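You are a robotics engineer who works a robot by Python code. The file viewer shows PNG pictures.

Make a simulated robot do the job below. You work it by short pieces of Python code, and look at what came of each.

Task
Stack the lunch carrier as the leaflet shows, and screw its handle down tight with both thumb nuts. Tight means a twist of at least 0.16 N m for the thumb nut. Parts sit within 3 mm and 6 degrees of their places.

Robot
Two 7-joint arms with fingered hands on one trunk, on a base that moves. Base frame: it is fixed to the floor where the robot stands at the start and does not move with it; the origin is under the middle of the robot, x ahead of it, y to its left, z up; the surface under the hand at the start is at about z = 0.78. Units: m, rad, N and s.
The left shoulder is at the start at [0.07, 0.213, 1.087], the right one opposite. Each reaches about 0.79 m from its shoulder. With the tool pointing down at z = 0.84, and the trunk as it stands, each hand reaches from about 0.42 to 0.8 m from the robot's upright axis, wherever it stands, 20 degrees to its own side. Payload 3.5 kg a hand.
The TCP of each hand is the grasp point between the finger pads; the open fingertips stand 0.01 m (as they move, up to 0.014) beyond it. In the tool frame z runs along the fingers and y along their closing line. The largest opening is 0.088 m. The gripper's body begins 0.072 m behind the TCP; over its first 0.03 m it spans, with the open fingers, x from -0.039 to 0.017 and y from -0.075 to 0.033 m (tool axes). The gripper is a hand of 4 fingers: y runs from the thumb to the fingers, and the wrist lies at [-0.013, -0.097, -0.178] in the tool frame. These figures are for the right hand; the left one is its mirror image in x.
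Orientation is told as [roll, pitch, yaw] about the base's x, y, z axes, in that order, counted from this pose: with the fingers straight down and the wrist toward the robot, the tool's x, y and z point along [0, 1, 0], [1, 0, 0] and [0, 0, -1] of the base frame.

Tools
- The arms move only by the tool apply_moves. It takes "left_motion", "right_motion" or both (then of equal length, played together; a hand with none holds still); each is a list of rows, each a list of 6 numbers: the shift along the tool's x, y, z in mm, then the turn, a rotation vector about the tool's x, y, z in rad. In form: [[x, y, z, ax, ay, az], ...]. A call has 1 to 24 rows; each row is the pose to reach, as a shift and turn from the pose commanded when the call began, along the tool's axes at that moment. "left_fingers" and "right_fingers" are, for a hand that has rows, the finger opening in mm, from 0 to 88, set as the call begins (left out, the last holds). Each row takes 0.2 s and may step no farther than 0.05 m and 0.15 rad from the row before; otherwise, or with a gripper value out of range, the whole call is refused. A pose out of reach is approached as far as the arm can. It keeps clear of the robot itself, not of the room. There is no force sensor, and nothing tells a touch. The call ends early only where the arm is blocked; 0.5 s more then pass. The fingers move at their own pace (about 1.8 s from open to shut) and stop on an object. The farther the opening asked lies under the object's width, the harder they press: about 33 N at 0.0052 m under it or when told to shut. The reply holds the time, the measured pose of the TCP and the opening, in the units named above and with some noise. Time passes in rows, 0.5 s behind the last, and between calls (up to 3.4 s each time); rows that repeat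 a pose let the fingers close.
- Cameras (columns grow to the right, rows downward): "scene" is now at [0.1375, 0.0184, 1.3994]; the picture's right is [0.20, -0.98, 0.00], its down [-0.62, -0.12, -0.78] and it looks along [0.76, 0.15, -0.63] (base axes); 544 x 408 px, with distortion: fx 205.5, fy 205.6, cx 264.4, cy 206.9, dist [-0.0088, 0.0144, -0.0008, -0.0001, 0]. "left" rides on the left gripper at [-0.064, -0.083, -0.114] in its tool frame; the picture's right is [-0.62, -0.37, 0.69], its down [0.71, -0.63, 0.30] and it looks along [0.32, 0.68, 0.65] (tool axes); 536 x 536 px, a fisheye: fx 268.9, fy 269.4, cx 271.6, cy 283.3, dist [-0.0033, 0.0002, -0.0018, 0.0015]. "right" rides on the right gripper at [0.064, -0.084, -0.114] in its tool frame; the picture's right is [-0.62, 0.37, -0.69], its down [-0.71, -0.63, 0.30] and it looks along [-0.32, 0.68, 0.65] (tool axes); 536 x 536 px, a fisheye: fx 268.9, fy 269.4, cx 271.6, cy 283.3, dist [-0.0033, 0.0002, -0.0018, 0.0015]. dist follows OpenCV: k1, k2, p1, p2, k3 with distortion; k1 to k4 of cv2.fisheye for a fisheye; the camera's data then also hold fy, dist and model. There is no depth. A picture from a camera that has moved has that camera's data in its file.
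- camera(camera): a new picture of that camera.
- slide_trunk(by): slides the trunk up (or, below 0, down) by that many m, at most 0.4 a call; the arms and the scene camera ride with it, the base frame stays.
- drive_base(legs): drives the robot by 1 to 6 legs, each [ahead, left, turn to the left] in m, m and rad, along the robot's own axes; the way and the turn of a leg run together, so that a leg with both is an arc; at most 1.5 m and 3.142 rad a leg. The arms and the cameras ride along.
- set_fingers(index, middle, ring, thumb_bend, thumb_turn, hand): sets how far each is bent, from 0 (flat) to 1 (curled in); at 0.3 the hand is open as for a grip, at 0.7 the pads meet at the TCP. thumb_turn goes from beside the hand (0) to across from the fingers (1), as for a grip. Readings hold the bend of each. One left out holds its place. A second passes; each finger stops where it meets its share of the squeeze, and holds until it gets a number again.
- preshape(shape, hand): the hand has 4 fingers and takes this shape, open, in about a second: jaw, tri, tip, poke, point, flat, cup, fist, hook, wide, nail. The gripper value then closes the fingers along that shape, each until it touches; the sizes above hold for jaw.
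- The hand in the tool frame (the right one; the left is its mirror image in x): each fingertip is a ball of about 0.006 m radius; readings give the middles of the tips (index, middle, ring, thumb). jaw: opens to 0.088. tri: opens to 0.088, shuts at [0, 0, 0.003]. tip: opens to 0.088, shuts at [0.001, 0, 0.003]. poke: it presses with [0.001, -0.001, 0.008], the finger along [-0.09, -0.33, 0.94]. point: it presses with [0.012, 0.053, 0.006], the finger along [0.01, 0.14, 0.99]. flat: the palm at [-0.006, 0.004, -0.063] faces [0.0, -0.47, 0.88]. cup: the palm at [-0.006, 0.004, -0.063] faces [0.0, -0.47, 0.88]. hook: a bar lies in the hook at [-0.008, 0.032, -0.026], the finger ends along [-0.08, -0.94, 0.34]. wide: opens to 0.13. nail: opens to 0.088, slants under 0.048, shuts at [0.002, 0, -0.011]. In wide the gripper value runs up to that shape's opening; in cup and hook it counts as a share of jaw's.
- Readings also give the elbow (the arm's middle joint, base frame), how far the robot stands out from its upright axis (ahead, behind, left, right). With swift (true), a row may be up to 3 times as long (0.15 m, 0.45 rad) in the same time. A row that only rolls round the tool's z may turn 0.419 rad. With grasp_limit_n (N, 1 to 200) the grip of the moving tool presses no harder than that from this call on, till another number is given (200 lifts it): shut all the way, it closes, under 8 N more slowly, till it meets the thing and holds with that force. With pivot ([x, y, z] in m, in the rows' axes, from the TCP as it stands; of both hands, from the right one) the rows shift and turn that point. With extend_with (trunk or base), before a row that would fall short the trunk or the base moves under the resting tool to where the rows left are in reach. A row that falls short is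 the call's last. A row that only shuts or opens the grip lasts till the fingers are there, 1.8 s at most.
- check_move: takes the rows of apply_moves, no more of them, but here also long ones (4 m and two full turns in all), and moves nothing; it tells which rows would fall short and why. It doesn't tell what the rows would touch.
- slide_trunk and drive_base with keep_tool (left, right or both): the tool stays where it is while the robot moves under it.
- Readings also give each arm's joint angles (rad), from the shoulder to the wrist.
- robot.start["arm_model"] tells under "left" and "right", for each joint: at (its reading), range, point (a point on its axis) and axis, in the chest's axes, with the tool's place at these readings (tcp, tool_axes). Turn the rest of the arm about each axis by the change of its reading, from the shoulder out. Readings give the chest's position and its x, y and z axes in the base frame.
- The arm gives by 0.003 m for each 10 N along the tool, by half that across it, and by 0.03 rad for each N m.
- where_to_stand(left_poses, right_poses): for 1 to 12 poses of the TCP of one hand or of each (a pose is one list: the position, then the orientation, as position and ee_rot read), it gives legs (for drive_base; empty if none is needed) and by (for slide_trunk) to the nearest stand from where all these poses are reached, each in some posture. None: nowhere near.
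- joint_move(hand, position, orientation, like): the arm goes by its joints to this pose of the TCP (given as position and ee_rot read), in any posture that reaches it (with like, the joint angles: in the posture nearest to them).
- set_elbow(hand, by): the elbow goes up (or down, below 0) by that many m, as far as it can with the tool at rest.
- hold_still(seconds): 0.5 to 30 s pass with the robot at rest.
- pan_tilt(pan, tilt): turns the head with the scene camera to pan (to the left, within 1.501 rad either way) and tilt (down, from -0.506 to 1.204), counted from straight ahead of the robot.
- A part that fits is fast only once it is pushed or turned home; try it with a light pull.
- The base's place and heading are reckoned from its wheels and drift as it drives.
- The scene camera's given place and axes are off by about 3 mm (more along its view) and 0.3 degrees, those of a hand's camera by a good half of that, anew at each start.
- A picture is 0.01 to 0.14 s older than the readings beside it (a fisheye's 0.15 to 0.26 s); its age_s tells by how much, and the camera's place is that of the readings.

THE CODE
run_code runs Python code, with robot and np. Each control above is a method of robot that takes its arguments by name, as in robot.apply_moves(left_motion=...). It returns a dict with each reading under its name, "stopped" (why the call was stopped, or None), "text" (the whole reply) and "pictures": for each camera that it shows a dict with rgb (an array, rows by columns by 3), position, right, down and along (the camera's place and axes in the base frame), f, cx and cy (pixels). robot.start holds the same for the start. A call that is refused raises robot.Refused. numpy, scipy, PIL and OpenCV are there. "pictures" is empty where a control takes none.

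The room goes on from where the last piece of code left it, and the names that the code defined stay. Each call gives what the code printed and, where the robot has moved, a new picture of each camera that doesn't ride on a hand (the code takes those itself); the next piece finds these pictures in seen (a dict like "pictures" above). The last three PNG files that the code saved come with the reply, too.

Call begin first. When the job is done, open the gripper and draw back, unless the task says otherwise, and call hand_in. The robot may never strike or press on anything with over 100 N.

Request:
begin()

```text
The code runs in /workdir/runs/start0.
time: 0.0
left_position: [0.3671, 0.4223, 1.1259]
left_ee_rot: [-0.001, 0.001, 0.0]
left_width: 0.0876
left_shape: jaw
left_bend: [0.3, 0.3, 0.3, 0.3, 0.97]
left_fingertips: [[-0.0058, 0.0499, 0.0021], [0.0085, 0.0506, 0.0028], [0.0224, 0.0499, -0.0007], [0.0004, -0.0503, 0.0005]]
left_joint angles: [2.96, -0.094, -1.225, 1.946, -1.037, -0.59, -0.312]
left_elbow: [0.133, 0.2129, 1.3791]
right_position: [0.562, 0.0106, 1.0625]
right_ee_rot: [0.0, 0.002, 0.001]
right_width: 0.0877
right_shape: jaw
right_bend: [0.3, 0.3, 0.3, 0.3, 0.97]
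right_fingertips: [[0.0046, 0.0491, 0.0022], [-0.009, 0.0501, 0.0028], [-0.0229, 0.0497, -0.0001], [0.0005, -0.0498, 0.001]]
right_joint angles: [2.552, -0.098, 0.806, 1.419, 0.817, -0.44, -0.012]
right_elbow: [0.2482, -0.163, 1.3181]
trunk travel left (down, up): [-0.65, 0.19]
robot x, y, heading: [0.004, 0.0025, 0.001]
stands out: [0.626, 0.265, 0.479, 0.272]
chest position: [0.0022, 0.0012, 1.0884]
chest axes: [[1.0, 0.0, -0.0025], [0.0, 1.0, -0.0012], [0.0025, 0.0012, 1.0]]
head pan, tilt: [0.197, 0.681]
at 0 s; pictures: scene
```

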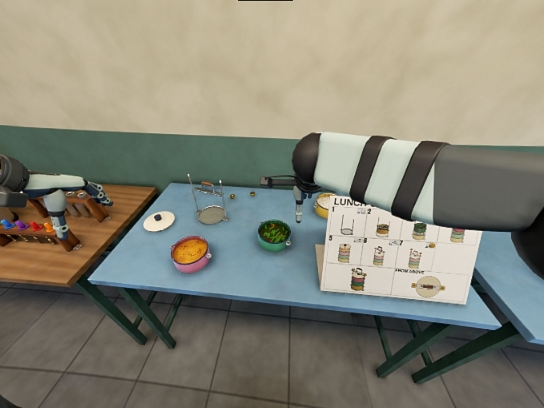

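```python
import numpy as np, cv2, json
from PIL import Image
print(robot.start.keys())
print(json.dumps(robot.start['arm_model']) )
for c in ['scene','left','right']:
    r=robot.camera(camera=c)
    p=r['pictures'][c]
    print({k:v for k,v in p.items() if k!='rgb'})
    im=Image.fromarray(p['rgb'])
    im=im.resize((im.width*2,im.height*2),Image.LANCZOS)
    im.save(f'{c}.png')
print(r['text'])
```

```text
dict_keys(['stopped', 'text', 'time', 'left_position', 'left_ee_rot', 'left_width', 'left_shape', 'left_bend', 'left_fingertips', 'left_joint angles', 'left_elbow', 'right_position', 'right_ee_rot', 'right_width', 'right_shape', 'right_bend', 'right_fingertips', 'right_joint angles', 'right_elbow', 'trunk travel left (down, up)', 'robot x, y, heading', 'stands out', 'chest position', 'chest axes', 'head pan, tilt', 'pictures', 'arm_model'])
{"left": {"at": [2.95938, -0.0939, -1.22522, 1.94569, -1.03655, -0.5894, -0.31276], "range": [[-1.15192, 2.96706], [-0.40143, 2.56563], [-2.56563, 2.56563], [0.03491, 2.51327], [-1.46608, 1.46608], [-2.00713, 2.00713], [-3.00197, 3.00197]], "point": [[0.0673, 0.1441, 0.0005], [0.0673, 0.2116, 0.0006], [0.0831, 0.2032, 0.0873], [0.1299, 0.2107, 0.2904], [0.196, 0.4189, 0.2432], [0.2628, 0.4313, 0.2185], [0.2961, 0.4314, 0.1747]], "axis": [[0.0, -1.0, -0.0012], [-0.9839, -0.0002, 0.1788], [-0.178, 0.0949, -0.9794], [-0.92, 0.337, 0.1999], [0.2935, 0.2547, 0.9214], [0.245, -0.9517, 0.185], [-0.605, -0.0009, 0.7962]], "slides": [false, false, false, false, false, false, false], "tcp": [0.3604, 0.4189, 0.041], "tool_axes": [[0.0, 1.0, 0.0012], [1.0, -0.0001, 0.004], [0.004, 0.0012, -1.0]]}, "right": {"at": [2.55254, -0.09844, 0.80687, 1.41843, 0.81647, -0.43965, -0.01292], "range": [[-1.15192, 2.96706], [-0.40143, 2.56563], [-2.56563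, 2.56563], [0.03491, 2.51327], [-1.46608, 1.46608], [-2.00713, 2.00713], [-3.00197, 3.00197]], "point": [[0.0673, -0.1467, 0.0002], [0.0673, -0.2142, 0.0001], [0.1161, -0.2056, 0.0735], [0.2454, -0.1647, 0.2319], [0.3949, -0.0043, 0.1888], [0.459, -0.0046, 0.1553], [0.4923, -0.0045, 0.1115]], "axis": [[0.0, -1.0, -0.0012], [0.8328, 0.0007, -0.5535], [0.5509, 0.0973, 0.8289], [-0.639, 0.6881, 0.3439], [-0.463, 0.013, -0.8863], [-0.0101, -0.9999, -0.0094], [0.6049, 0.0014, -0.7963]], "slides": [false, false, false, false, false, false, false], "tcp": [0.5566, 0.0083, -0.0221], "tool_axes": [[-0.0002, 1.0, 0.0015], [1.0, 0.0002, 0.0039], [0.0039, 0.0015, -1.0]]}}
{'position': array([0.1375, 0.0184, 1.3994]), 'right': array([ 1.953e-01, -9.807e-01,  7.000e-04]), 'down': array([-0.6188, -0.1237, -0.7757]), 'along': array([ 0.7609,  0.1511, -0.6311]), 'f': 205.5, 'cx': 264.4, 'cy': 206.9, 'fy': 205.6, 'dist': array([-0.0088,  0.0144, -0.0008, -0.0001,  0.    ]), 'model': 'radial', 'age_s': 0.043}
{'position': array([0.2841, 0.3581, 1.2396]), 'right': array([-0.3689, -0.6201, -0.6923]), 'down': array([-0.6304,  0.7143, -0.3039]), 'along': array([ 0.683 ,  0.3243, -0.6544]), 'f': 268.9, 'cx': 271.6, 'cy': 283.3, 'fy': 269.4, 'dist': array([-0.0033,  0.0002, -0.0018,  0.0015]), 'model': 'fisheye', 'age_s': 0.158}
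{'position': array([0.4774, 0.0755, 1.175 ]), 'right': array([ 0.3695, -0.6188,  0.6932]), 'down': array([-0.6304, -0.715 , -0.3023]), 'along': array([ 0.6827, -0.3253, -0.6543]), 'f': 268.9, 'cx': 271.6, 'cy': 283.3, 'fy': 269.4, 'dist': array([-0.0033,  0.0002, -0.0018,  0.0015]), 'model': 'fisheye', 'age_s': 0.169}
taken
at 0 s; pictures: scene.png, left.png, right.png
```

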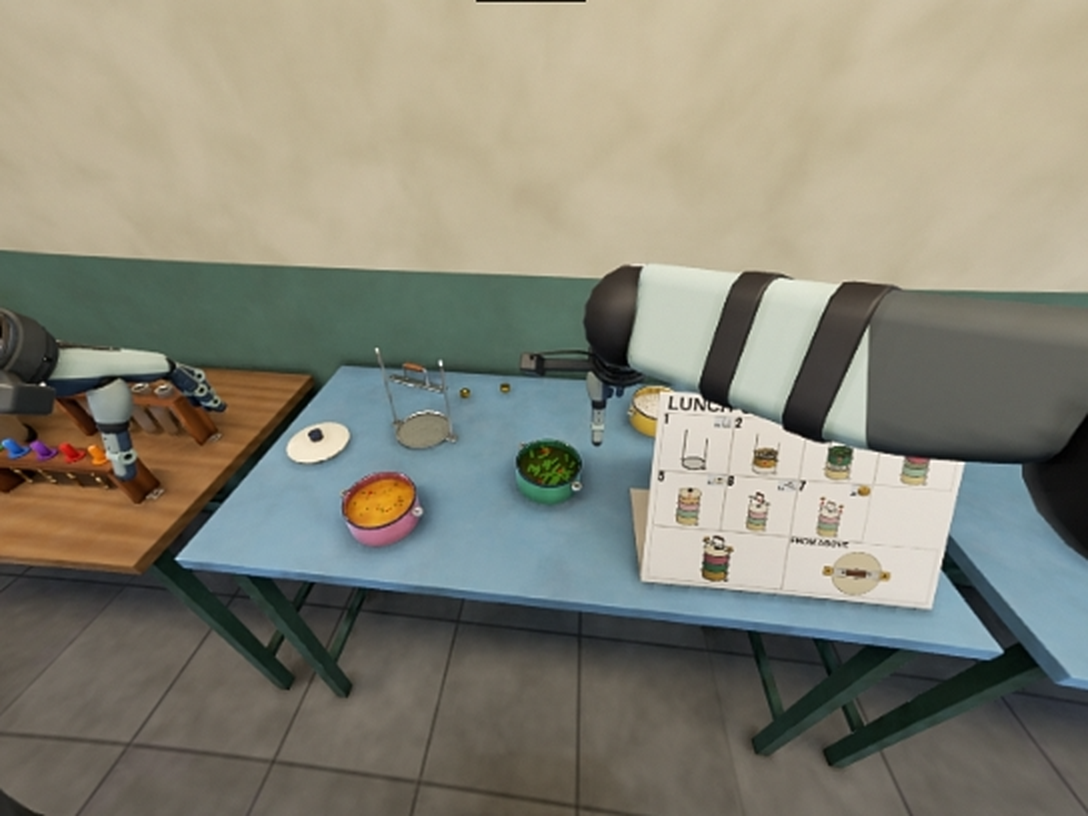

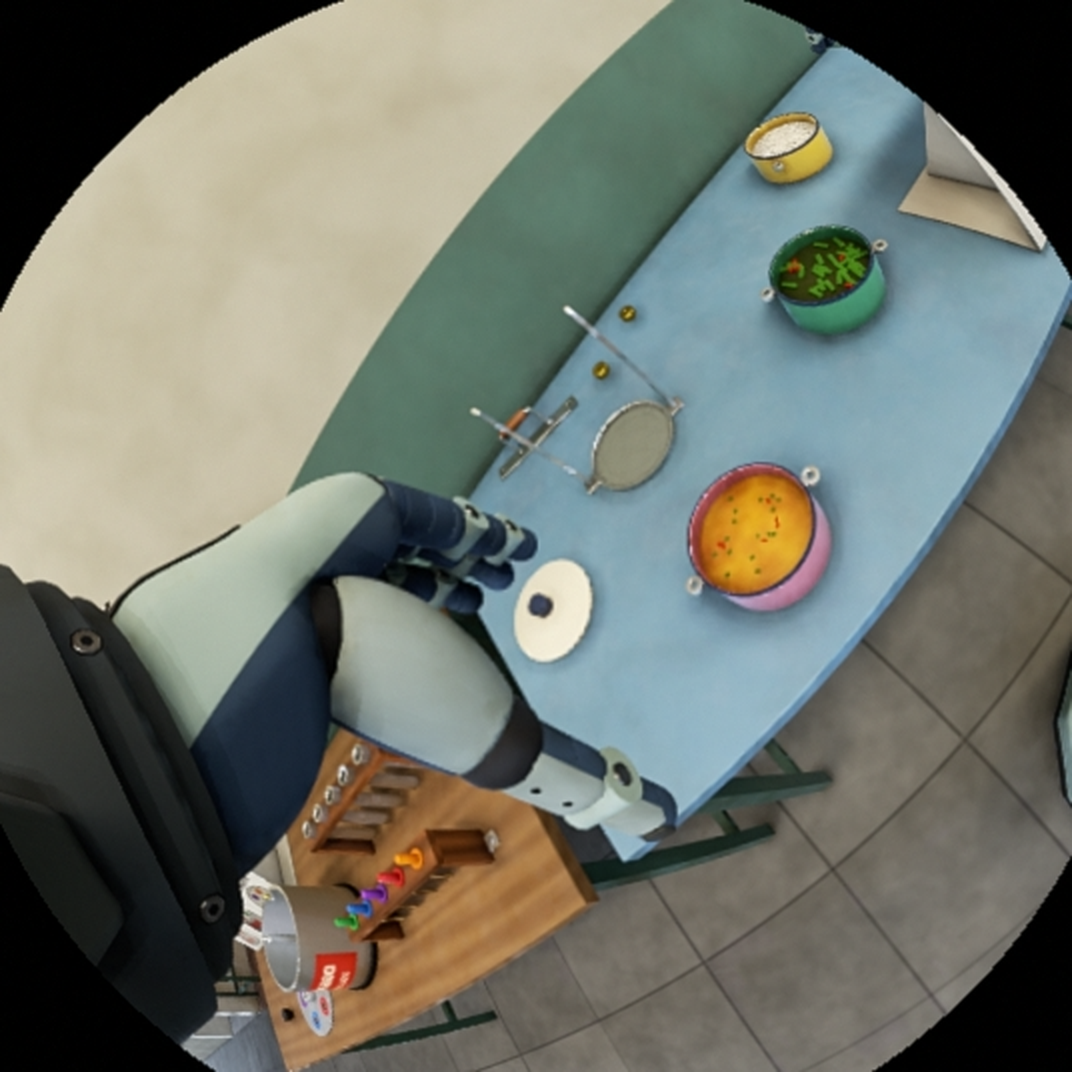

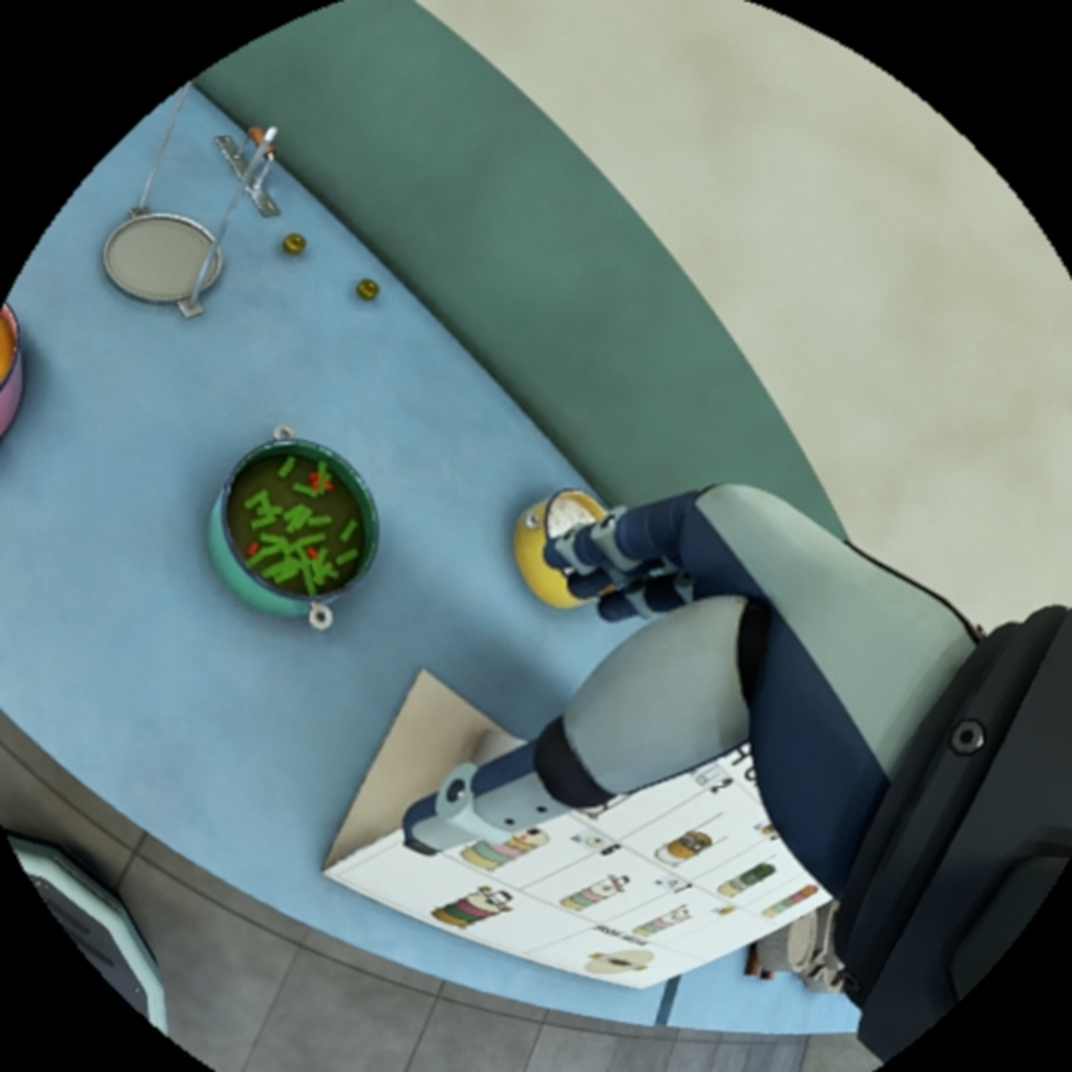

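```python
import time
lib = r'''
import numpy as np, cv2
from PIL import Image, ImageDraw
from scipy.spatial.transform import Rotation as Rot
from scipy.optimize import least_squares
np.set_printoptions(precision=4, suppress=True, linewidth=160)
R0=np.array([[0,1,0],[1,0,0],[0,0,-1.]]).T
def rpy2R(e): return Rot.from_euler('xyz',e).as_matrix()@R0
def R2rpy(R): return Rot.from_matrix(R@R0.T).as_euler('xyz')
def camR(p): 
    M=np.array([p['right'],p['down'],p['along']],float)
    u,s,vt=np.linalg.svd(M); return u@vt
def proj(p,P):
    P=np.atleast_2d(np.array(P,float))
    c=(P-p['position'])@camR(p).T
    d=p['dist']
    if p['model']=='fisheye':
        r=np.hypot(c[:,0],c[:,1]); th=np.arctan2(r,c[:,2])
        td=th*(1+d[0]*th**2+d[1]*th**4+d[2]*th**6+d[3]*th**8)
        s=td/np.maximum(r,1e-12); x=c[:,0]*s; y=c[:,1]*s
    else:
        a=c[:,0]/c[:,2]; b=c[:,1]/c[:,2]; r2=a*a+b*b
        k=1+d[0]*r2+d[1]*r2**2+d[4]*r2**3
        x=a*k+2*d[2]*a*b+d[3]*(r2+2*a*a); y=b*k+d[2]*(r2+2*b*b)+2*d[3]*a*b
    return np.c_[p['f']*x+p['cx'],p['fy']*y+p['cy']]
def ray(p,uv):
    uv=np.atleast_2d(np.array(uv,float))
    x=(uv[:,0]-p['cx'])/p['f']; y=(uv[:,1]-p['cy'])/p['fy']; d=p['dist']
    if p['model']=='fisheye':
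        td=np.hypot(x,y); th=td.copy()
        for i in range(12): th=td/(1+d[0]*th**2+d[1]*th**4+d[2]*th**6+d[3]*th**8)
        s=np.sin(th)/np.maximum(td,1e-12); c=np.c_[x*s,y*s,np.cos(th)]
    else:
        a=x.copy(); b=y.copy()
        for i in range(20):
            r2=a*a+b*b; k=1+d[0]*r2+d[1]*r2**2+d[4]*r2**3
            a,b=(x-(2*d[2]*a*b+d[3]*(r2+2*a*a)))/k,(y-(d[2]*(r2+2*b*b)+2*d[3]*a*b))/k
        c=np.c_[a,b,np.ones_like(a)]; c/=np.linalg.norm(c,axis=1)[:,None]
    return c@camR(p)
def onz(p,uv,z):
    d=ray(p,uv); t=(z-p['position'][2])/d[:,2]
    o=p['position']+d*t[:,None]
    return o[0] if len(o)==1 else o
def tri(obs):
    A=np.zeros((3,3)); b=np.zeros(3)
    for p,uv in obs:
        d=ray(p,uv)[0]; M=np.eye(3)-np.outer(d,d); A+=M; b+=M@p['position']
    X=np.linalg.solve(A,b)
    return X,[np.round(proj(p,X)[0]-uv,1).tolist() for p,uv in obs]
def crop(p,u0,v0,u1,v1,s=4,name='crop.png',grid=10,pts=None):
    im=Image.fromarray(p['rgb']).crop((u0,v0,u1,v1)).resize(((u1-u0)*s,(v1-v0)*s),Image.BICUBIC)
    d=ImageDraw.Draw(im)
    if grid:
        for u in range((u0//grid+1)*grid,u1,grid):
            x=(u-u0+.5)*s; d.line([x,0,x,6],fill=(255,0,0)); d.text((x+2,6),str(u),fill=(255,0,0))
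        for v in range((v0//grid+1)*grid,v1,grid):
            y=(v-v0+.5)*s; d.line([0,y,6,y],fill=(255,0,0)); d.text((8,y-5),str(v),fill=(255,0,0))
    if pts is not None:
        for u,v in pts:
            x=(u-u0+.5)*s; y=(v-v0+.5)*s; d.ellipse([x-1.2,y-1.2,x+1.2,y+1.2],fill=(255,0,0))
    if name: im.save(name)
    return im
def view(p,target,fov=0.6,n=900,up=(0,0,1),name='view.png',pts=None):
    # virtual pinhole looking at target; returns virtual camera
    a=np.array(target,float)-p['position']; a/=np.linalg.norm(a)
    r=np.cross(a,np.array(up,float)); r/=np.linalg.norm(r); dn=np.cross(a,r)
    f=n/2/np.tan(fov/2)
    q=dict(position=p['position'],right=r,down=dn,along=a,f=f,fy=f,cx=n/2,cy=n/2,dist=np.zeros(5),model='radial')
    uu,vv=np.meshgrid(np.arange(n),np.arange(n))
    D=((uu-n/2)/f)[...,None]*r+((vv-n/2)/f)[...,None]*dn+a
    m=proj(p,p['position']+D.reshape(-1,3)).reshape(n,n,2).astype(np.float32)
    q['rgb']=cv2.remap(p['rgb'],m[...,0],m[...,1],cv2.INTER_CUBIC)
    im=Image.fromarray(q['rgb']); d=ImageDraw.Draw(im)
    for k in range(100,n,100):
        d.line([k,0,k,8],fill=(255,0,0)); d.text((k+2,8),str(k),fill=(255,0,0)); d.line([0,k,8,k],fill=(255,0,0)); d.text((10,k-5),str(k),fill=(255,0,0))
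    if pts is not None:
        for x,y in proj(q,pts): d.ellipse([x-1.2,y-1.2,x+1.2,y+1.2],fill=(255,0,0))
    if name: im.save(name)
    q['im']=im
    return q
def ortho(p,c,z,half=0.1,n=800,name='ortho.png',pts=None,step=0.02):
    # top view on plane z: up=+x, left=+y
    g=np.linspace(half,-half,n)
    X,Y=np.meshgrid(c[0]+g,c[1]+g,indexing='ij')
    m=proj(p,np.c_[X.ravel(),Y.ravel(),np.full(n*n,z)]).reshape(n,n,2).astype(np.float32)
    a=cv2.remap(p['rgb'],m[...,0],m[...,1],cv2.INTER_CUBIC)
    im=Image.fromarray(a); d=ImageDraw.Draw(im); k=(n-1)/(2*half)
    for x in np.arange(np.ceil((c[0]-half)/step)*step,c[0]+half,step):
        v=(c[0]+half-x)*k; d.line([0,v,8,v],fill=(255,0,0)); d.text((10,v-5),'%.3f'%x,fill=(255,0,0))
    for y in np.arange(np.ceil((c[1]-half)/step)*step,c[1]+half,step):
        u=(c[1]+half-y)*k; d.line([u,0,u,8],fill=(255,0,0)); d.text((u-12,9),'%.3f'%y,fill=(255,0,0))
    if pts is not None:
        for P in pts:
            u=(c[1]+half-P[1])*k; v=(c[0]+half-P[0])*k; d.ellipse([u-1.2,v-1.2,u+1.2,v+1.2],fill=(255,0,0))
    if name: im.save(name)
    return im
def sheet(ims,name,cols=None):
    cols=cols or len(ims); w=max(i.width for i in ims); h=max(i.height for i in ims); rows=(len(ims)+cols-1)//cols
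    S=Image.new('RGB',(w*cols,h*rows))
    for k,i in enumerate(ims): S.paste(i,((k%cols)*w,(k//cols)*h))
    S.save(name)
def big(p,name,s=2):
    im=Image.fromarray(p['rgb']); im.resize((im.width*s,im.height*s),Image.LANCZOS).save(name)
'''
open('lib.py','w').write(lib); exec(lib)
def cam(c): return robot.camera(camera=c)['pictures'][c]
S0=cam('scene'); L0=cam('left'); Rr0=cam('right')
h=lambda u,v:np.array([u/2-.25,v/2-.25])
print('nut1',tri([(S0,h(465,393)),(L0,h(601,371)),(Rr0,h(294,243))]))
print('nut2',tri([(S0,h(505,387)),(L0,h(627,313)),(Rr0,h(367,290))]))
print('rodR top',tri([(S0,h(440,361)),(L0,h(568,309)),(Rr0,h(273,130))]))
print('rodL top',tri([(S0,h(377,349)),(L0,h(474,411))]))
print('base',tri([(S0,h(423,429)),(L0,h(633,445)),(Rr0,h(162,258))]))
print('lid knob',tri([(S0,h(316,435)),(L0,h(540,604))]))
print('green lug',tri([(S0,h(577,487)),(L0,h(880,245)),(Rr0,h(320,617))]))
print('green lug2',tri([(S0,h(523,445)),(L0,h(768,295)),(Rr0,h(284,433))]))
print('pink lug',tri([(S0,h(417,511)),(L0,h(811,475))]))
print('pink lug2',tri([(S0,h(345,493)),(L0,h(694,585))]))
print('yellow',onz(L0,h(783,138),0.83))
for n,uv in dict(lf1=(641,581),lf2=(932,608),lfback=(630,490),tFL=(178,562),tFR=(1002,655),tBL=(341,366)).items(): print(n,onz(S0,h(*uv),0.78))
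print(tri([(S0,h(641,581)),(Rr0,h(325,873)),(L0,h(1042,248))]))
```

```text
nut1 (array([0.9221, 0.3426, 0.79  ]), [[-0.8, 0.1], [1.5, 0.3], [2.1, -0.9]])
nut2 (array([0.965 , 0.2489, 0.7907]), [[-0.6, 0.2], [1.7, 0.6], [2.5, -1.6]])
rodR top (array([0.7647, 0.3194, 0.9806]), [[-0.5, 0.4], [1.1, 0.3], [2.5, -1.5]])
rodL top (array([0.7948, 0.4649, 0.9769]), [[-0.1, -0.5], [0.8, 0.3]])
base (array([0.7726, 0.3895, 0.7879]), [[-0.2, 0.5], [1.6, 0.3], [1.8, -2.7]])
lid knob (array([0.7013, 0.6042, 0.8007]), [[0.1, -0.5], [0.7, 0.6]])
green lug (array([0.6428, 0.0321, 0.8259]), [[-0.6, -0.5], [2.6, 1.0], [2.2, -1.9]])
green lug2 (array([0.7271, 0.1514, 0.8255]), [[-0.7, 0.5], [1.3, 0.0], [2.5, -1.6]])
pink lug (array([0.5365, 0.2943, 0.8245]), [[0.2, -0.5], [0.7, 0.8]])
pink lug2 (array([0.5522, 0.4412, 0.8192]), [[0.2, -0.5], [0.7, 0.8]])
yellow [ 0.9213 -0.123   0.83  ]
lf1 [ 0.5058 -0.0905  0.78  ]
lf2 [ 0.5496 -0.5177  0.78  ]
lfback [ 0.6935 -0.0715  0.78  ]
tFL [0.3909 0.66   0.78  ]
tFR [ 0.4976 -0.5714  0.78  ]
tBL [0.9904 0.7238 0.78  ]
(array([ 0.5026, -0.088 ,  0.7901]), [[-0.2, -0.9], [0.7, -1.6], [2.1, 0.9]])
at 0 s; pictures: none, as the robot has not moved
```

```python
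lib2=r'''
AM=robot.start['arm_model']
def fk(hand,q,full=False):
    m=AM[hand]; R=np.eye(3); t=np.zeros(3); pts=[]; axs=[]
    for i in range(7):
        p=np.array(m['point'][i]); a=np.array(m['axis'][i]); a=a/np.linalg.norm(a)
        pts.append(R@p+t); axs.append(R@a)
        Ri=Rot.from_rotvec(a*(q[i]-m['at'][i])).as_matrix()
        t=R@(p-Ri@p)+t; R=R@Ri
    P=R@np.array(m['tcp'])+t; T=R@np.array(m['tool_axes']).T
    return (P,T,np.array(pts),np.array(axs)) if full else (P,T)
ST={'last':robot.start}
def upd(r):
    if 'left_position' in r: ST['last']=r
    if r.get('stopped'): print('STOPPED:',r['stopped'])
    return r
def chest(r=None):
    r=r or ST['last']; return np.array(r['chest position']),np.array(r['chest axes']).T
def meas(hand,r=None):
    r=r or ST['last']; return np.array(r[hand+'_position']),rpy2R(r[hand+'_ee_rot'])
def joints(hand): return np.array(ST['last'][hand+'_joint angles'])
def ik(hand,P,R,q0,ch=None,w=0.002,margin=0.03):
    c,C=ch or chest(); Pc=C.T@(np.array(P)-c); Rc=C.T@R
    rg=np.array(AM[hand]['range']); lo=rg[:,0]+margin; hi=rg[:,1]-margin
    q0=np.clip(q0,lo+1e-4,hi-1e-4)
    def f(q):
        p,T=fk(hand,q)
        return np.r_[p-Pc,0.2*Rot.from_matrix(T@Rc.T).as_rotvec(),w*(q-q0)]
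    s=least_squares(f,q0,bounds=(lo,hi),xtol=1e-6,ftol=1e-8,max_nfev=60); e=f(s.x)
    return s.x,np.linalg.norm(e[:3]),np.linalg.norm(e[3:6])/0.2
def show(r=None,hands=('left','right')):
    r=r or ST['last']
    for h_ in hands:
        print(h_,'p',np.array(r[h_+'_position']),'rpy',np.array(r[h_+'_ee_rot']),'w',r[h_+'_width'],'q',np.array(r[h_+'_joint angles']),'elb',np.array(r[h_+'_elbow']))
    print('t',r['time'],'base',r['robot x, y, heading'],'chest',r['chest position'])
'''
open('lib2.py','w').write(lib2); exec(lib2)
for hand in ['left','right']:
    P,T=fk(hand,joints(hand)); c,C=chest(); print(c+C@P, R2rpy(C@T))
r=robot.check_move(right_motion=[[0,-200,-60,0,0,0],[-430,-200,-60,0,0,0]])
print(r['text'])
print(tri([(S0,h(660,391)),(Rr0,h(745,745))]))
crop(S0,310,185,490,315,s=6)
```

```text
[0.3626 0.4199 1.1281] [-0.001  -0.0015 -0.0001]
[0.5588 0.0089 1.0644] [ 0.0001 -0.0002 -0.0018]
right hand would fall short: row 2 (row 2: joint 1, 5 at its end (1 is at the shoulder); short by 0.192 m and 0.0 rad; another posture of the arm reaches the last pose; with extend_with the robot looks for a place from which the rows are in reach)
right fingertips at the last pose, as now bent (base frame): [[0.41, -0.415, 1.12], [0.411, -0.429, 1.119], [0.411, -0.443, 1.122], [0.311, -0.42, 1.121]]
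(array([ 0.5764, -0.0604,  1.098 ]), [[-0.1, 0.4], [1.3, -0.8]])
at 0 s; pictures: scene, crop.png
```

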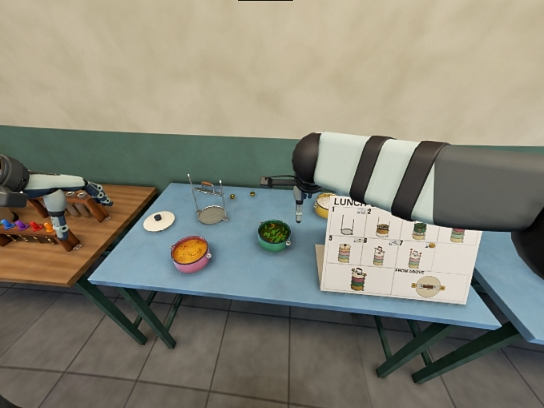

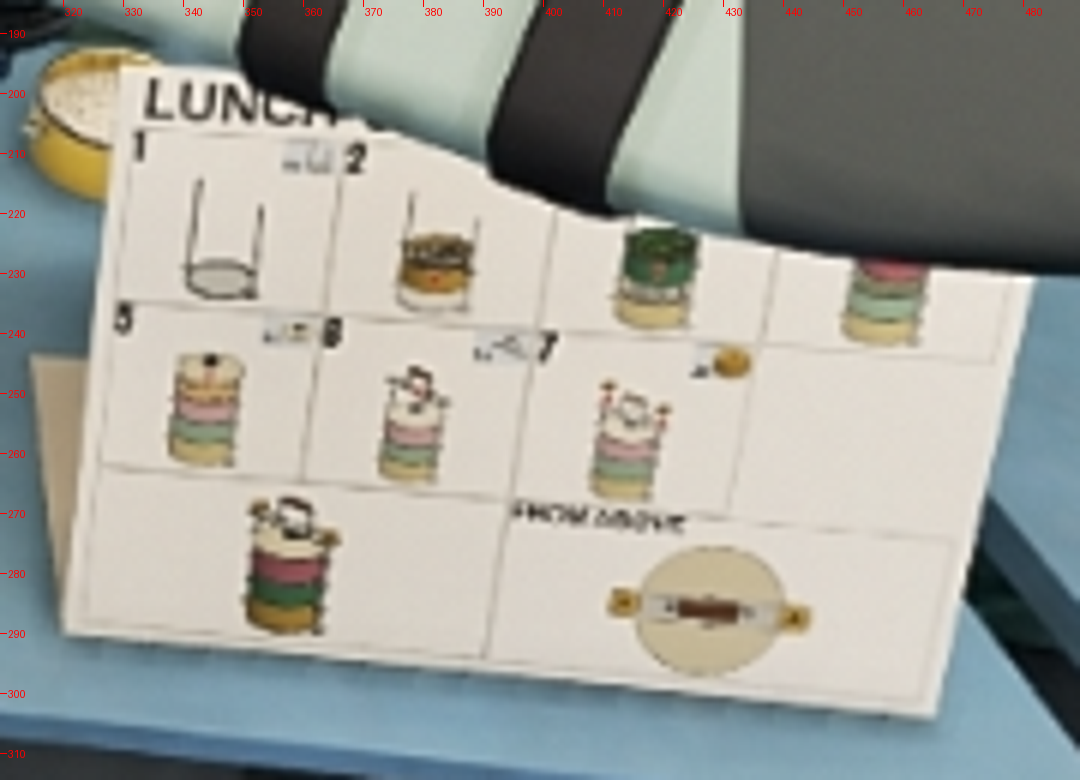

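```python
lib3=r'''
CMD={}
def sync(hand=None):
    for h_ in ([hand] if hand else ['left','right']): CMD[h_]=meas(h_)
def mkrows(hand,poses):
    P0,Ra=CMD[hand]
    return [list(map(float,np.r_[Ra.T@(np.array(P)-P0)*1000,Rot.from_matrix(Ra.T@R).as_rotvec()])) for P,R in poses]
def interp(A,B,step=0.03,astep=0.12,n=None,ease=False):
    (P0,Ra),(P1,Rb)=A,B; P0=np.array(P0,float); P1=np.array(P1,float)
    rv=Rot.from_matrix(Rb@Ra.T).as_rotvec()
    n=n or max(1,int(np.ceil(max(np.linalg.norm(P1-P0)/step,np.linalg.norm(rv)/astep)-1e-6)))
    if ease:
        n=int(np.ceil(n*1.6))+1; ts=(1-np.cos(np.pi*np.arange(1,n+1)/n))/2
    else: ts=np.arange(1,n+1)/n
    return [(P0+(P1-P0)*t,Rot.from_rotvec(rv*t).as_matrix()@Ra) for t in ts]
def play(hand,poses,fingers=None,**kw):
    r=None
    for i in range(0,len(poses),24):
        ch=poses[i:i+24]
        a={hand+'_motion':mkrows(hand,ch)}
        if fingers is not None and i==0: a[hand+'_fingers']=float(fingers)
        r=upd(robot.apply_moves(**a,**kw)); CMD[hand]=(np.array(ch[-1][0],float),ch[-1][1])
        P,R=meas(hand); e=np.linalg.norm(P-CMD[hand][0]); ea=np.linalg.norm(Rot.from_matrix(R@CMD[hand][1].T).as_rotvec())
        if r.get('stopped') or 'short' in r['text']:
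            print('!!',r['text'][:600],'err',e,ea); sync(hand); ST['fail']=True; return r
        if e>0.004 or ea>0.03: print('note: err',P-CMD[hand][0],round(ea,3))
    ST['fail']=False
    return r
def go(hand,P=None,R=None,d=None,step=0.03,astep=0.12,fingers=None,ease=False,hold=0,**kw):
    P0,Ra=CMD[hand]
    P=P0 if P is None else np.array(P,float)
    if d is not None: P=P+np.array(d,float)
    if R is None: R=Ra
    elif np.shape(R)==(3,): R=rpy2R(R)
    ps=interp((P0,Ra),(P,R),step,astep,ease=ease); ps+= [ps[-1]]*hold
    return play(hand,ps,fingers,**kw)
def grip(hand,w,n=1,**kw): return play(hand,[CMD[hand]]*n,w,**kw)
def chk(hand,poses):
    ps=[(np.array(P,float),rpy2R(R) if np.shape(R)==(3,) else R) for P,R in poses]
    t=robot.check_move(**{hand+'_motion':mkrows(hand,ps)})['text']; print(t.split('\n')[0]); return t
def jm(hand,P,R,like=None):
    e=np.array(R,float) if np.shape(R)==(3,) else R2rpy(R)
    a=dict(hand=hand,position=list(map(float,P)),orientation=list(map(float,e)))
    if like is not None: a['like']=list(map(float,like))
    r=upd(robot.joint_move(**a)); CMD[hand]=(np.array(P,float),rpy2R(e))
    Pm,Rm=meas(hand)
    if np.linalg.norm(Pm-CMD[hand][0])>0.004: print('jm err',Pm-CMD[hand][0]); sync(hand)
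    return r
def still(s=0.5): return upd(robot.hold_still(seconds=s))
'''
open('lib3.py','w').write(lib3); exec(lib3)
sync()
chk('right',[((0.42,0.0,1.12),(0,0,0))])
```

```text
every row is in reach
at 0 s; pictures: scene
```

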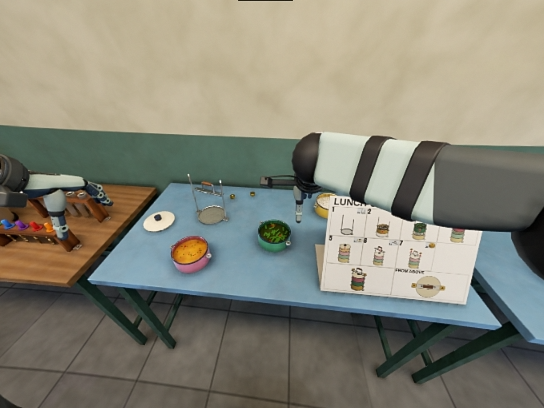

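```python
go('right',(0.42,0.0,1.12),ease=True); show()
for P,e in [((0.40,-0.38,1.02),(0,-0.5,-0.7)),((0.41,-0.36,1.0),(0,-0.3,-0.6)),((0.40,-0.40,1.04),(0,-0.3,-0.5))]:
    chk('right',[((0.41,-0.15,1.08),(0,-0.2,-0.2)),(P,e)])
    print(ik('right',P,rpy2R(e),joints('right')))
```

```text
left p [0.3671 0.422  1.126 ] rpy [-0.001  0.001  0.   ] w 0.0876 q [ 2.958 -0.093 -1.223  1.943 -1.037 -0.59  -0.311] elb [0.134  0.214  1.3771]
right p [ 0.4197 -0.0003  1.1197] rpy [-0.002  0.002  0.001] w 0.0877 q [ 2.784  0.14   1.21   1.847  1.15  -0.466  0.133] elb [ 0.1857 -0.2282  1.3598]
t 3.4 base [0.004, 0.0025, 0.001] chest [0.0034, 0.0009, 1.0875]
right hand would fall short: row 2 (row 2: joint 4, 5 at its end (1 is at the shoulder); short by 0.179 m and 0.436 rad; the last pose is in reach with the trunk moved by -0.45 m; with extend_with the robot looks for a place from which the rows are in reach)
(array([2.9255, 0.7242, 0.4364, 2.4833, 1.4361, 0.3964, 0.4896]), np.float64(0.022297913695787947), np.float64(0.09356663197701413))
right hand would fall short: row 2 (row 2: joint 4, 5 at its end (1 is at the shoulder); short by 0.144 m and 0.262 rad; the last pose is in reach with the trunk moved by 0.15 m; with extend_with the robot looks for a place from which the rows are in reach)
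(array([2.8985, 0.9189, 0.5549, 2.4833, 1.4361, 0.3301, 0.2904]), np.float64(0.0067997420157313426), np.float64(0.030194540785183355))
right hand would fall short: row 2 (row 2: joint 1, 4 at its end (1 is at the shoulder); short by 0.137 m and 0.175 rad; another posture of the arm reaches the last pose; with extend_with the robot looks for a place from which the rows are in reach)
(array([2.9371, 0.9864, 0.5562, 2.3653, 1.4361, 0.3296, 0.0306]), np.float64(0.039893180780716776), np.float64(0.09119534353982456))
at 3 s; pictures: scene
```

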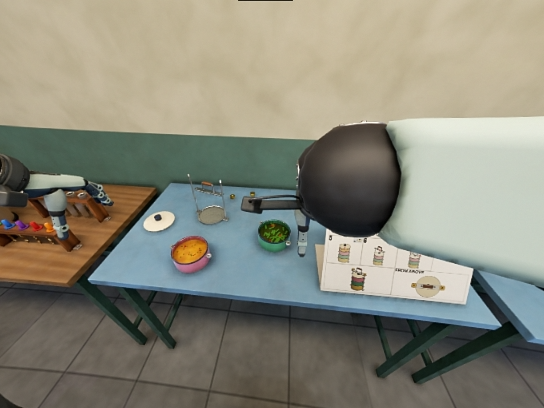

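```python
# hand camera mount
MOUNT={}
for hand,p in [('left',L0),('right',Rr0)]:
    P,R=meas(hand,robot.start); MOUNT[hand]=(R.T@(p['position']-P),camR(p)@R,p)
    print(MOUNT[hand][:2])
def fakecam(hand,P,R):
    t,M,p=MOUNT[hand]; q=dict(p); q['position']=np.array(P)+R@t; A=M@R.T; q['right'],q['down'],q['along']=A; return q
d=ray(S0,h(660,391))[0]; BL=np.array([0.503,-0.088,0.785]); BR=np.array([0.546,-0.512,0.785])
u=(BR-BL)/np.linalg.norm(BR-BL); t=((BL-S0['position'])@u)/(d@u); TL=S0['position']+t*d; print(TL,np.linalg.norm(TL-BL))
TR=TL+BR-BL
poly=np.array([(20,270),(60,120),(200,20),(400,50),(480,200),(340,235),(265,265),(190,410),(100,430)],np.float32)
rng=np.random.default_rng(0); res=[]
cen=(TL+BR)/2
for i in range(30000):
    P=rng.uniform([0.33,-0.62,0.95],[0.46,0.05,1.2]); e=rng.uniform([-0.8,-1.2,-1.6],[0.8,0.2,0.6]); R=rpy2R(e)
    q=fakecam('right',P,R); uv=proj(q,[BL,BR,TR,TL])
    if all(cv2.pointPolygonTest(poly,(float(a),float(b)),False)>0 for a,b in uv):
        res.append((cv2.contourArea(uv.astype(np.float32)),P,e))
res.sort(key=lambda x:-x[0]); print(len(res)); n=0
for a,P,e in res[:600]:
    q,ep,ea=ik('right',P,rpy2R(e),joints('right'),margin=0.1)
    if ep<0.001: 
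        print(int(a),P,e,q); n+=1
        if n>8: break
```

```text
(array([-0.0643, -0.0831, -0.1136]), array([[-0.6194, -0.3682,  0.6933],
       [ 0.7146, -0.6301,  0.3038],
       [ 0.325 ,  0.6837,  0.6534]]))
(array([ 0.065 , -0.0848, -0.1123]), array([[-0.6192,  0.3675, -0.6939],
       [-0.7144, -0.6305,  0.3035],
       [-0.326 ,  0.6837,  0.6529]]))
[ 0.6482 -0.0733  1.0501] 0.3025911023818672
714
43704 [ 0.4557 -0.5606  0.983 ] [ 0.1245 -0.2382  0.4471] [ 2.8671  1.2903  0.175   1.0609  0.8388 -0.9562 -1.9516]
40414 [ 0.4168 -0.5465  1.0101] [0.2787 0.0254 0.358 ] [ 2.8671  1.0656 -0.0095  1.0601  0.9291 -1.1266 -1.7753]
39871 [ 0.405  -0.1134  1.0268] [ 0.6687  0.1365 -1.3094] [ 2.6996  0.1417  1.184   2.4133  1.3661 -0.2638  2.0233]
39389 [ 0.4419 -0.1674  1.0968] [-0.3942  0.1359 -0.675 ] [ 2.7706 -0.1207  0.6256  1.5984  1.366  -0.8385 -0.0628]
38993 [ 0.4121 -0.5752  0.9644] [-0.1481 -0.2778  0.5662] [ 2.3954  1.6739  1.2476  1.2009  1.3661 -0.4407 -2.5007]
37708 [ 0.3438 -0.5239  0.9606] [-0.0975 -0.3272  0.3665] [ 2.2937  2.0608  1.5377  1.8102  1.3661 -0.2682 -2.0922]
37651 [ 0.4592 -0.6156  0.9644] [ 0.1477 -0.2227  0.453 ] [ 2.412   1.2104  0.15    0.7062  0.118  -1.3069 -1.4984]
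37348 [ 0.4537 -0.5741  0.9904] [ 0.2878 -0.5619  0.4209] [ 2.6976  1.4375  0.3067  0.8881  0.5164 -1.2633 -1.7914]
36821 [ 0.3503 -0.4796  1.0594] [ 0.1906 -0.3245  0.0874] [ 1.9164  1.9242  2.0243  1.8921  1.3661 -0.3729 -1.4725]
at 3 s; pictures: none, as the robot has not moved
```

```python
t=chk('right',[((0.44,-0.167,1.09),(-0.36,0.136,-0.675))])
if 'every' in t:
    go('right',(0.44,-0.167,1.09),(-0.36,0.136,-0.675),ease=True); still(); show()
    p=cam('right'); big(p,'r.png')
    def leaf(p,name,W=1400):
        H=int(W*0.75); a,b=np.meshgrid(np.linspace(-0.04,1.04,W),np.linspace(-0.06,1.06,H))
        X=TL+a[...,None]*(TR-TL)+b[...,None]*(BL-TL)
        m=proj(p,X.reshape(-1,3)).reshape(H,W,2).astype(np.float32)
        im=cv2.remap(p['rgb'],m[...,0],m[...,1],cv2.INTER_CUBIC); Image.fromarray(im).save(name); return im
    leaf(p,'leaf.png')
```

```text
every row is in reach
left p [0.3671 0.422  1.126 ] rpy [-0.001  0.001  0.   ] w 0.0876 q [ 2.958 -0.093 -1.223  1.944 -1.037 -0.59  -0.311] elb [0.1356 0.2145 1.3764]
right p [ 0.4375 -0.1685  1.0904] rpy [-0.36   0.132 -0.676] w 0.0877 q [ 2.838 -0.11   0.597  1.703  1.229 -0.846  0.066] elb [ 0.1824 -0.1635  1.359 ]
t 7.0 base [0.004, 0.0025, 0.001] chest [0.0036, 0.0009, 1.0878]
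at 7 s; pictures: scene, r.png, leaf.png
```

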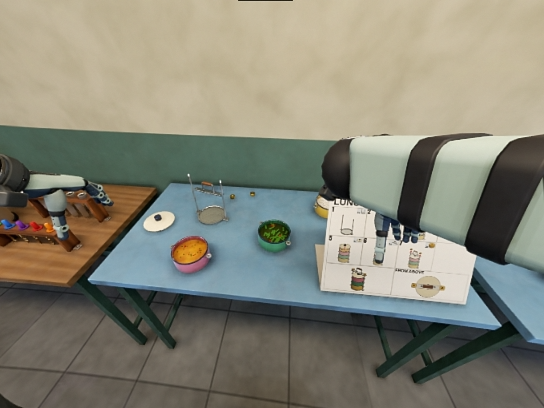

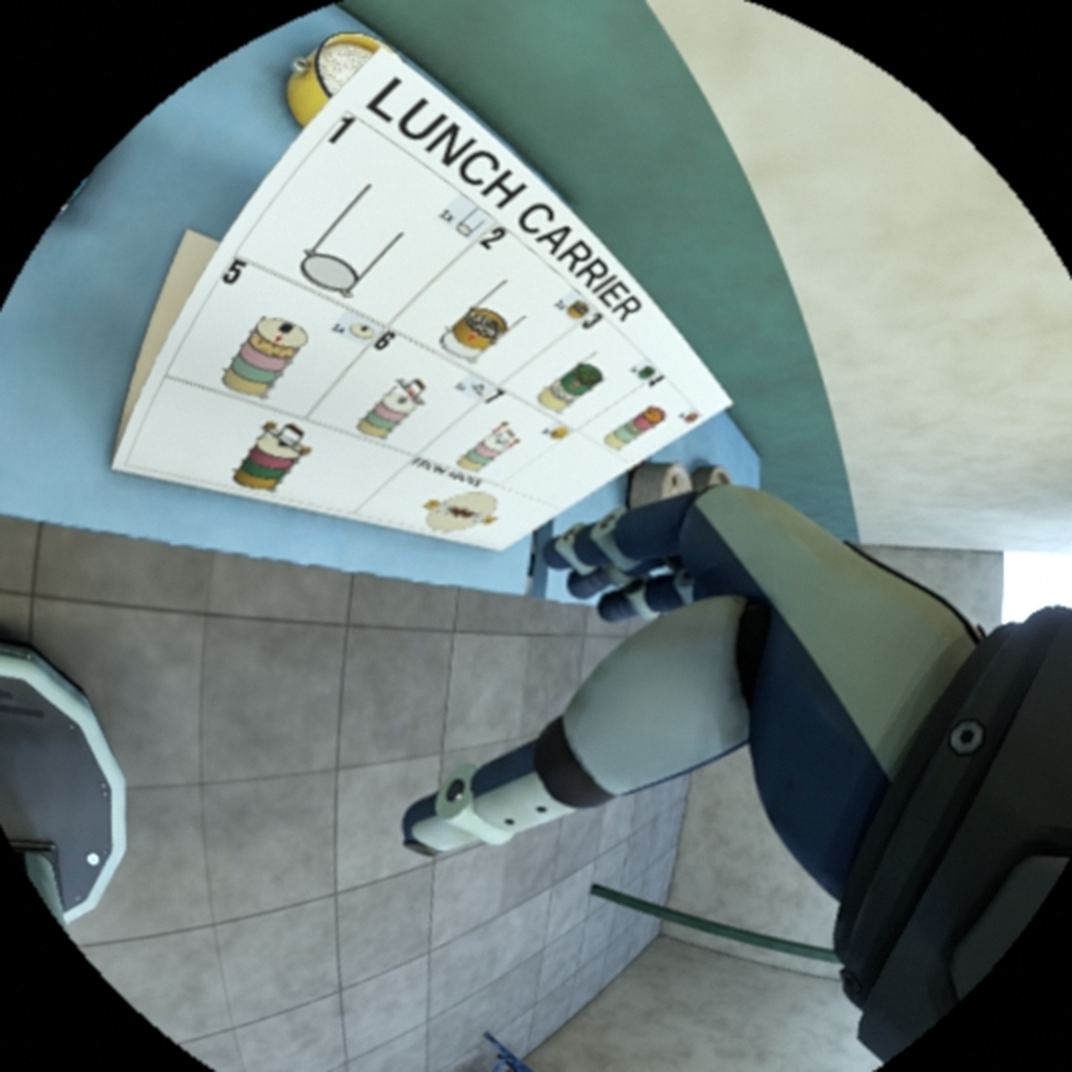

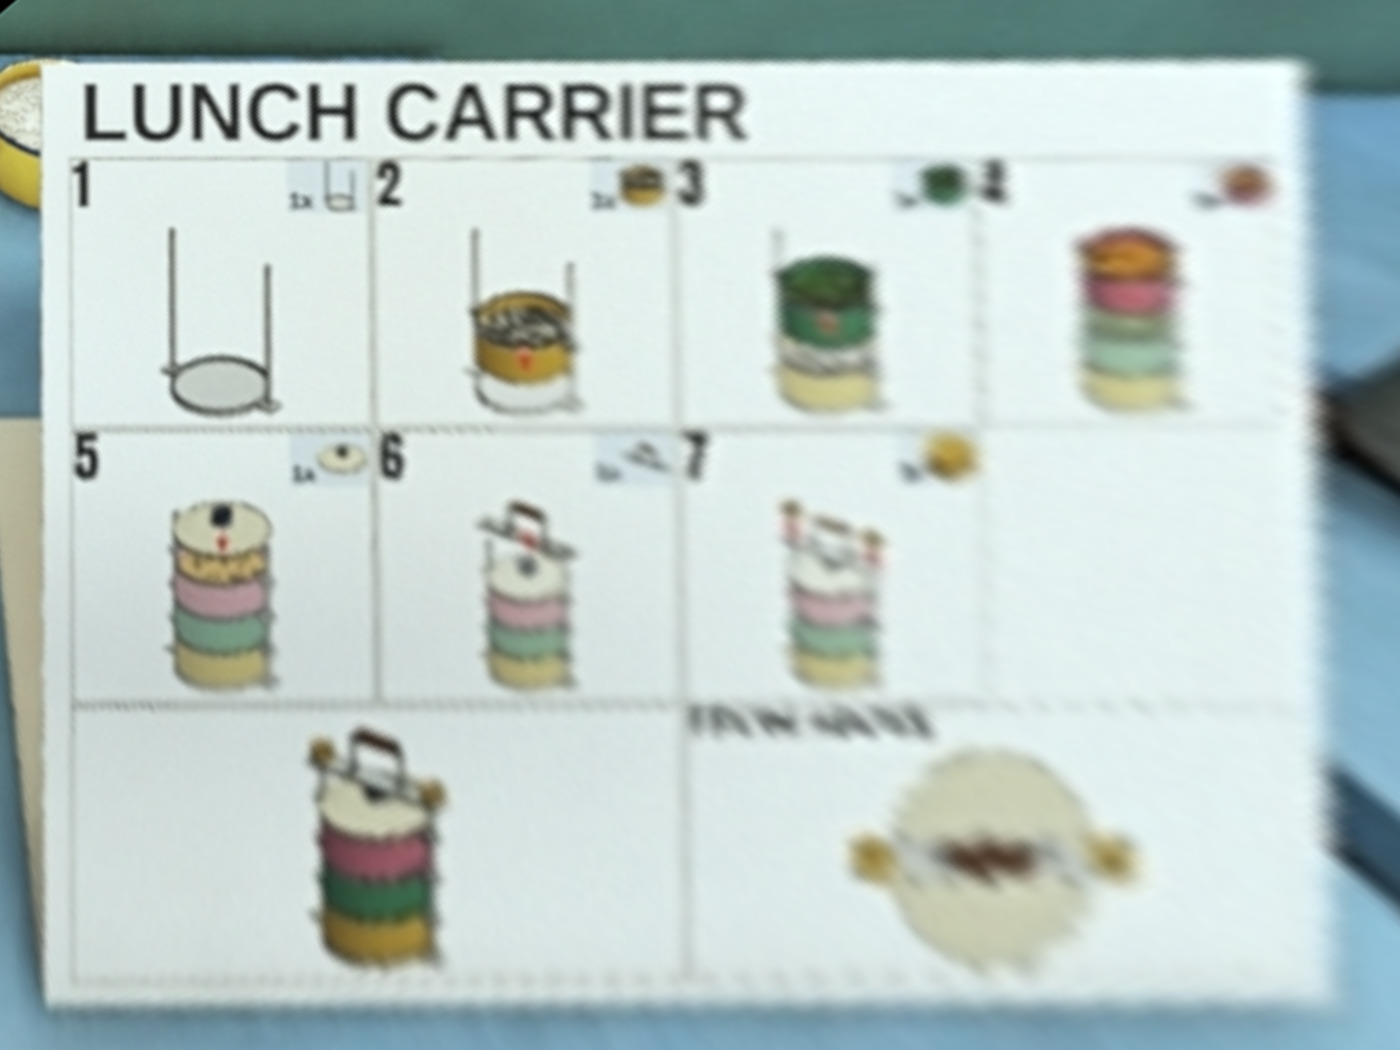

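```python
go('right',(0.42,-0.12,1.10),(0,0,0.0),ease=True)
r=upd(robot.slide_trunk(by=0.08)); show()
r=upd(robot.drive_base(legs=[[0.0,0.22,0.0],[0.11,0,0.087]])); print(r['text']); sync()
r=upd(robot.pan_tilt(pan=0.05,tilt=0.85))
for c in ['left','right','scene']: big(cam(c),c+'.png')
```

```text
left p [0.3661 0.4216 1.2034] rpy [-0.001  0.003  0.   ] w 0.0876 q [ 2.96  -0.091 -1.222  1.936 -1.038 -0.595 -0.304] elb [0.1308 0.2149 1.4538]
right p [ 0.4186 -0.1212  1.1799] rpy [-0.005  0.002 -0.002] w 0.0877 q [ 2.81   0.522  1.117  2.122  1.194 -0.361 -0.019] elb [ 0.1672 -0.3389  1.4149]
t 11.4 base [0.004, 0.0025, 0.001] chest [0.0023, 0.0008, 1.1637]
time: 14.5
left_position: [0.4408, 0.6789, 1.203]
left_ee_rot: [-0.001, 0.006, 0.085]
left_width: 0.0876
left_shape: jaw
left_bend: [0.3, 0.3, 0.3, 0.3, 0.97]
left_fingertips: [[-0.0058, 0.0499, 0.0021], [0.0085, 0.0506, 0.0028], [0.0224, 0.0499, -0.0007], [0.0004, -0.0503, 0.0005]]
left_joint angles: [2.96, -0.091, -1.22, 1.932, -1.038, -0.597, -0.302]
left_elbow: [0.2213, 0.4504, 1.4529]
right_position: [0.537, 0.1419, 1.1785]
right_ee_rot: [-0.006, 0.005, 0.08]
right_width: 0.0877
right_shape: jaw
right_bend: [0.3, 0.3, 0.3, 0.3, 0.97]
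right_fingertips: [[0.0046, 0.0491, 0.0022], [-0.009, 0.0501, 0.0028], [-0.0229, 0.0497, -0.0001], [0.0005, -0.0498, 0.001]]
right_joint angles: [2.81, 0.522, 1.117, 2.122, 1.194, -0.363, -0.019]
right_elbow: [0.3043, -0.091, 1.4149]
trunk travel left (down, up): [-0.727, 0.113]
robot x, y, heading: [0.1091, 0.2312, 0.081]
stands out: [0.485, 0.265, 0.479, 0.406]
chest position: [0.1121, 0.2295, 1.1652]
chest axes: [[0.9964, 0.0845, -0.0041], [-0.0845, 0.9964, -0.0005], [0.004, 0.0008, 1.0]]
head pan, tilt: [0.197, 0.681]
at 16 s; pictures: scene, left.png, right.png, scene.png
```

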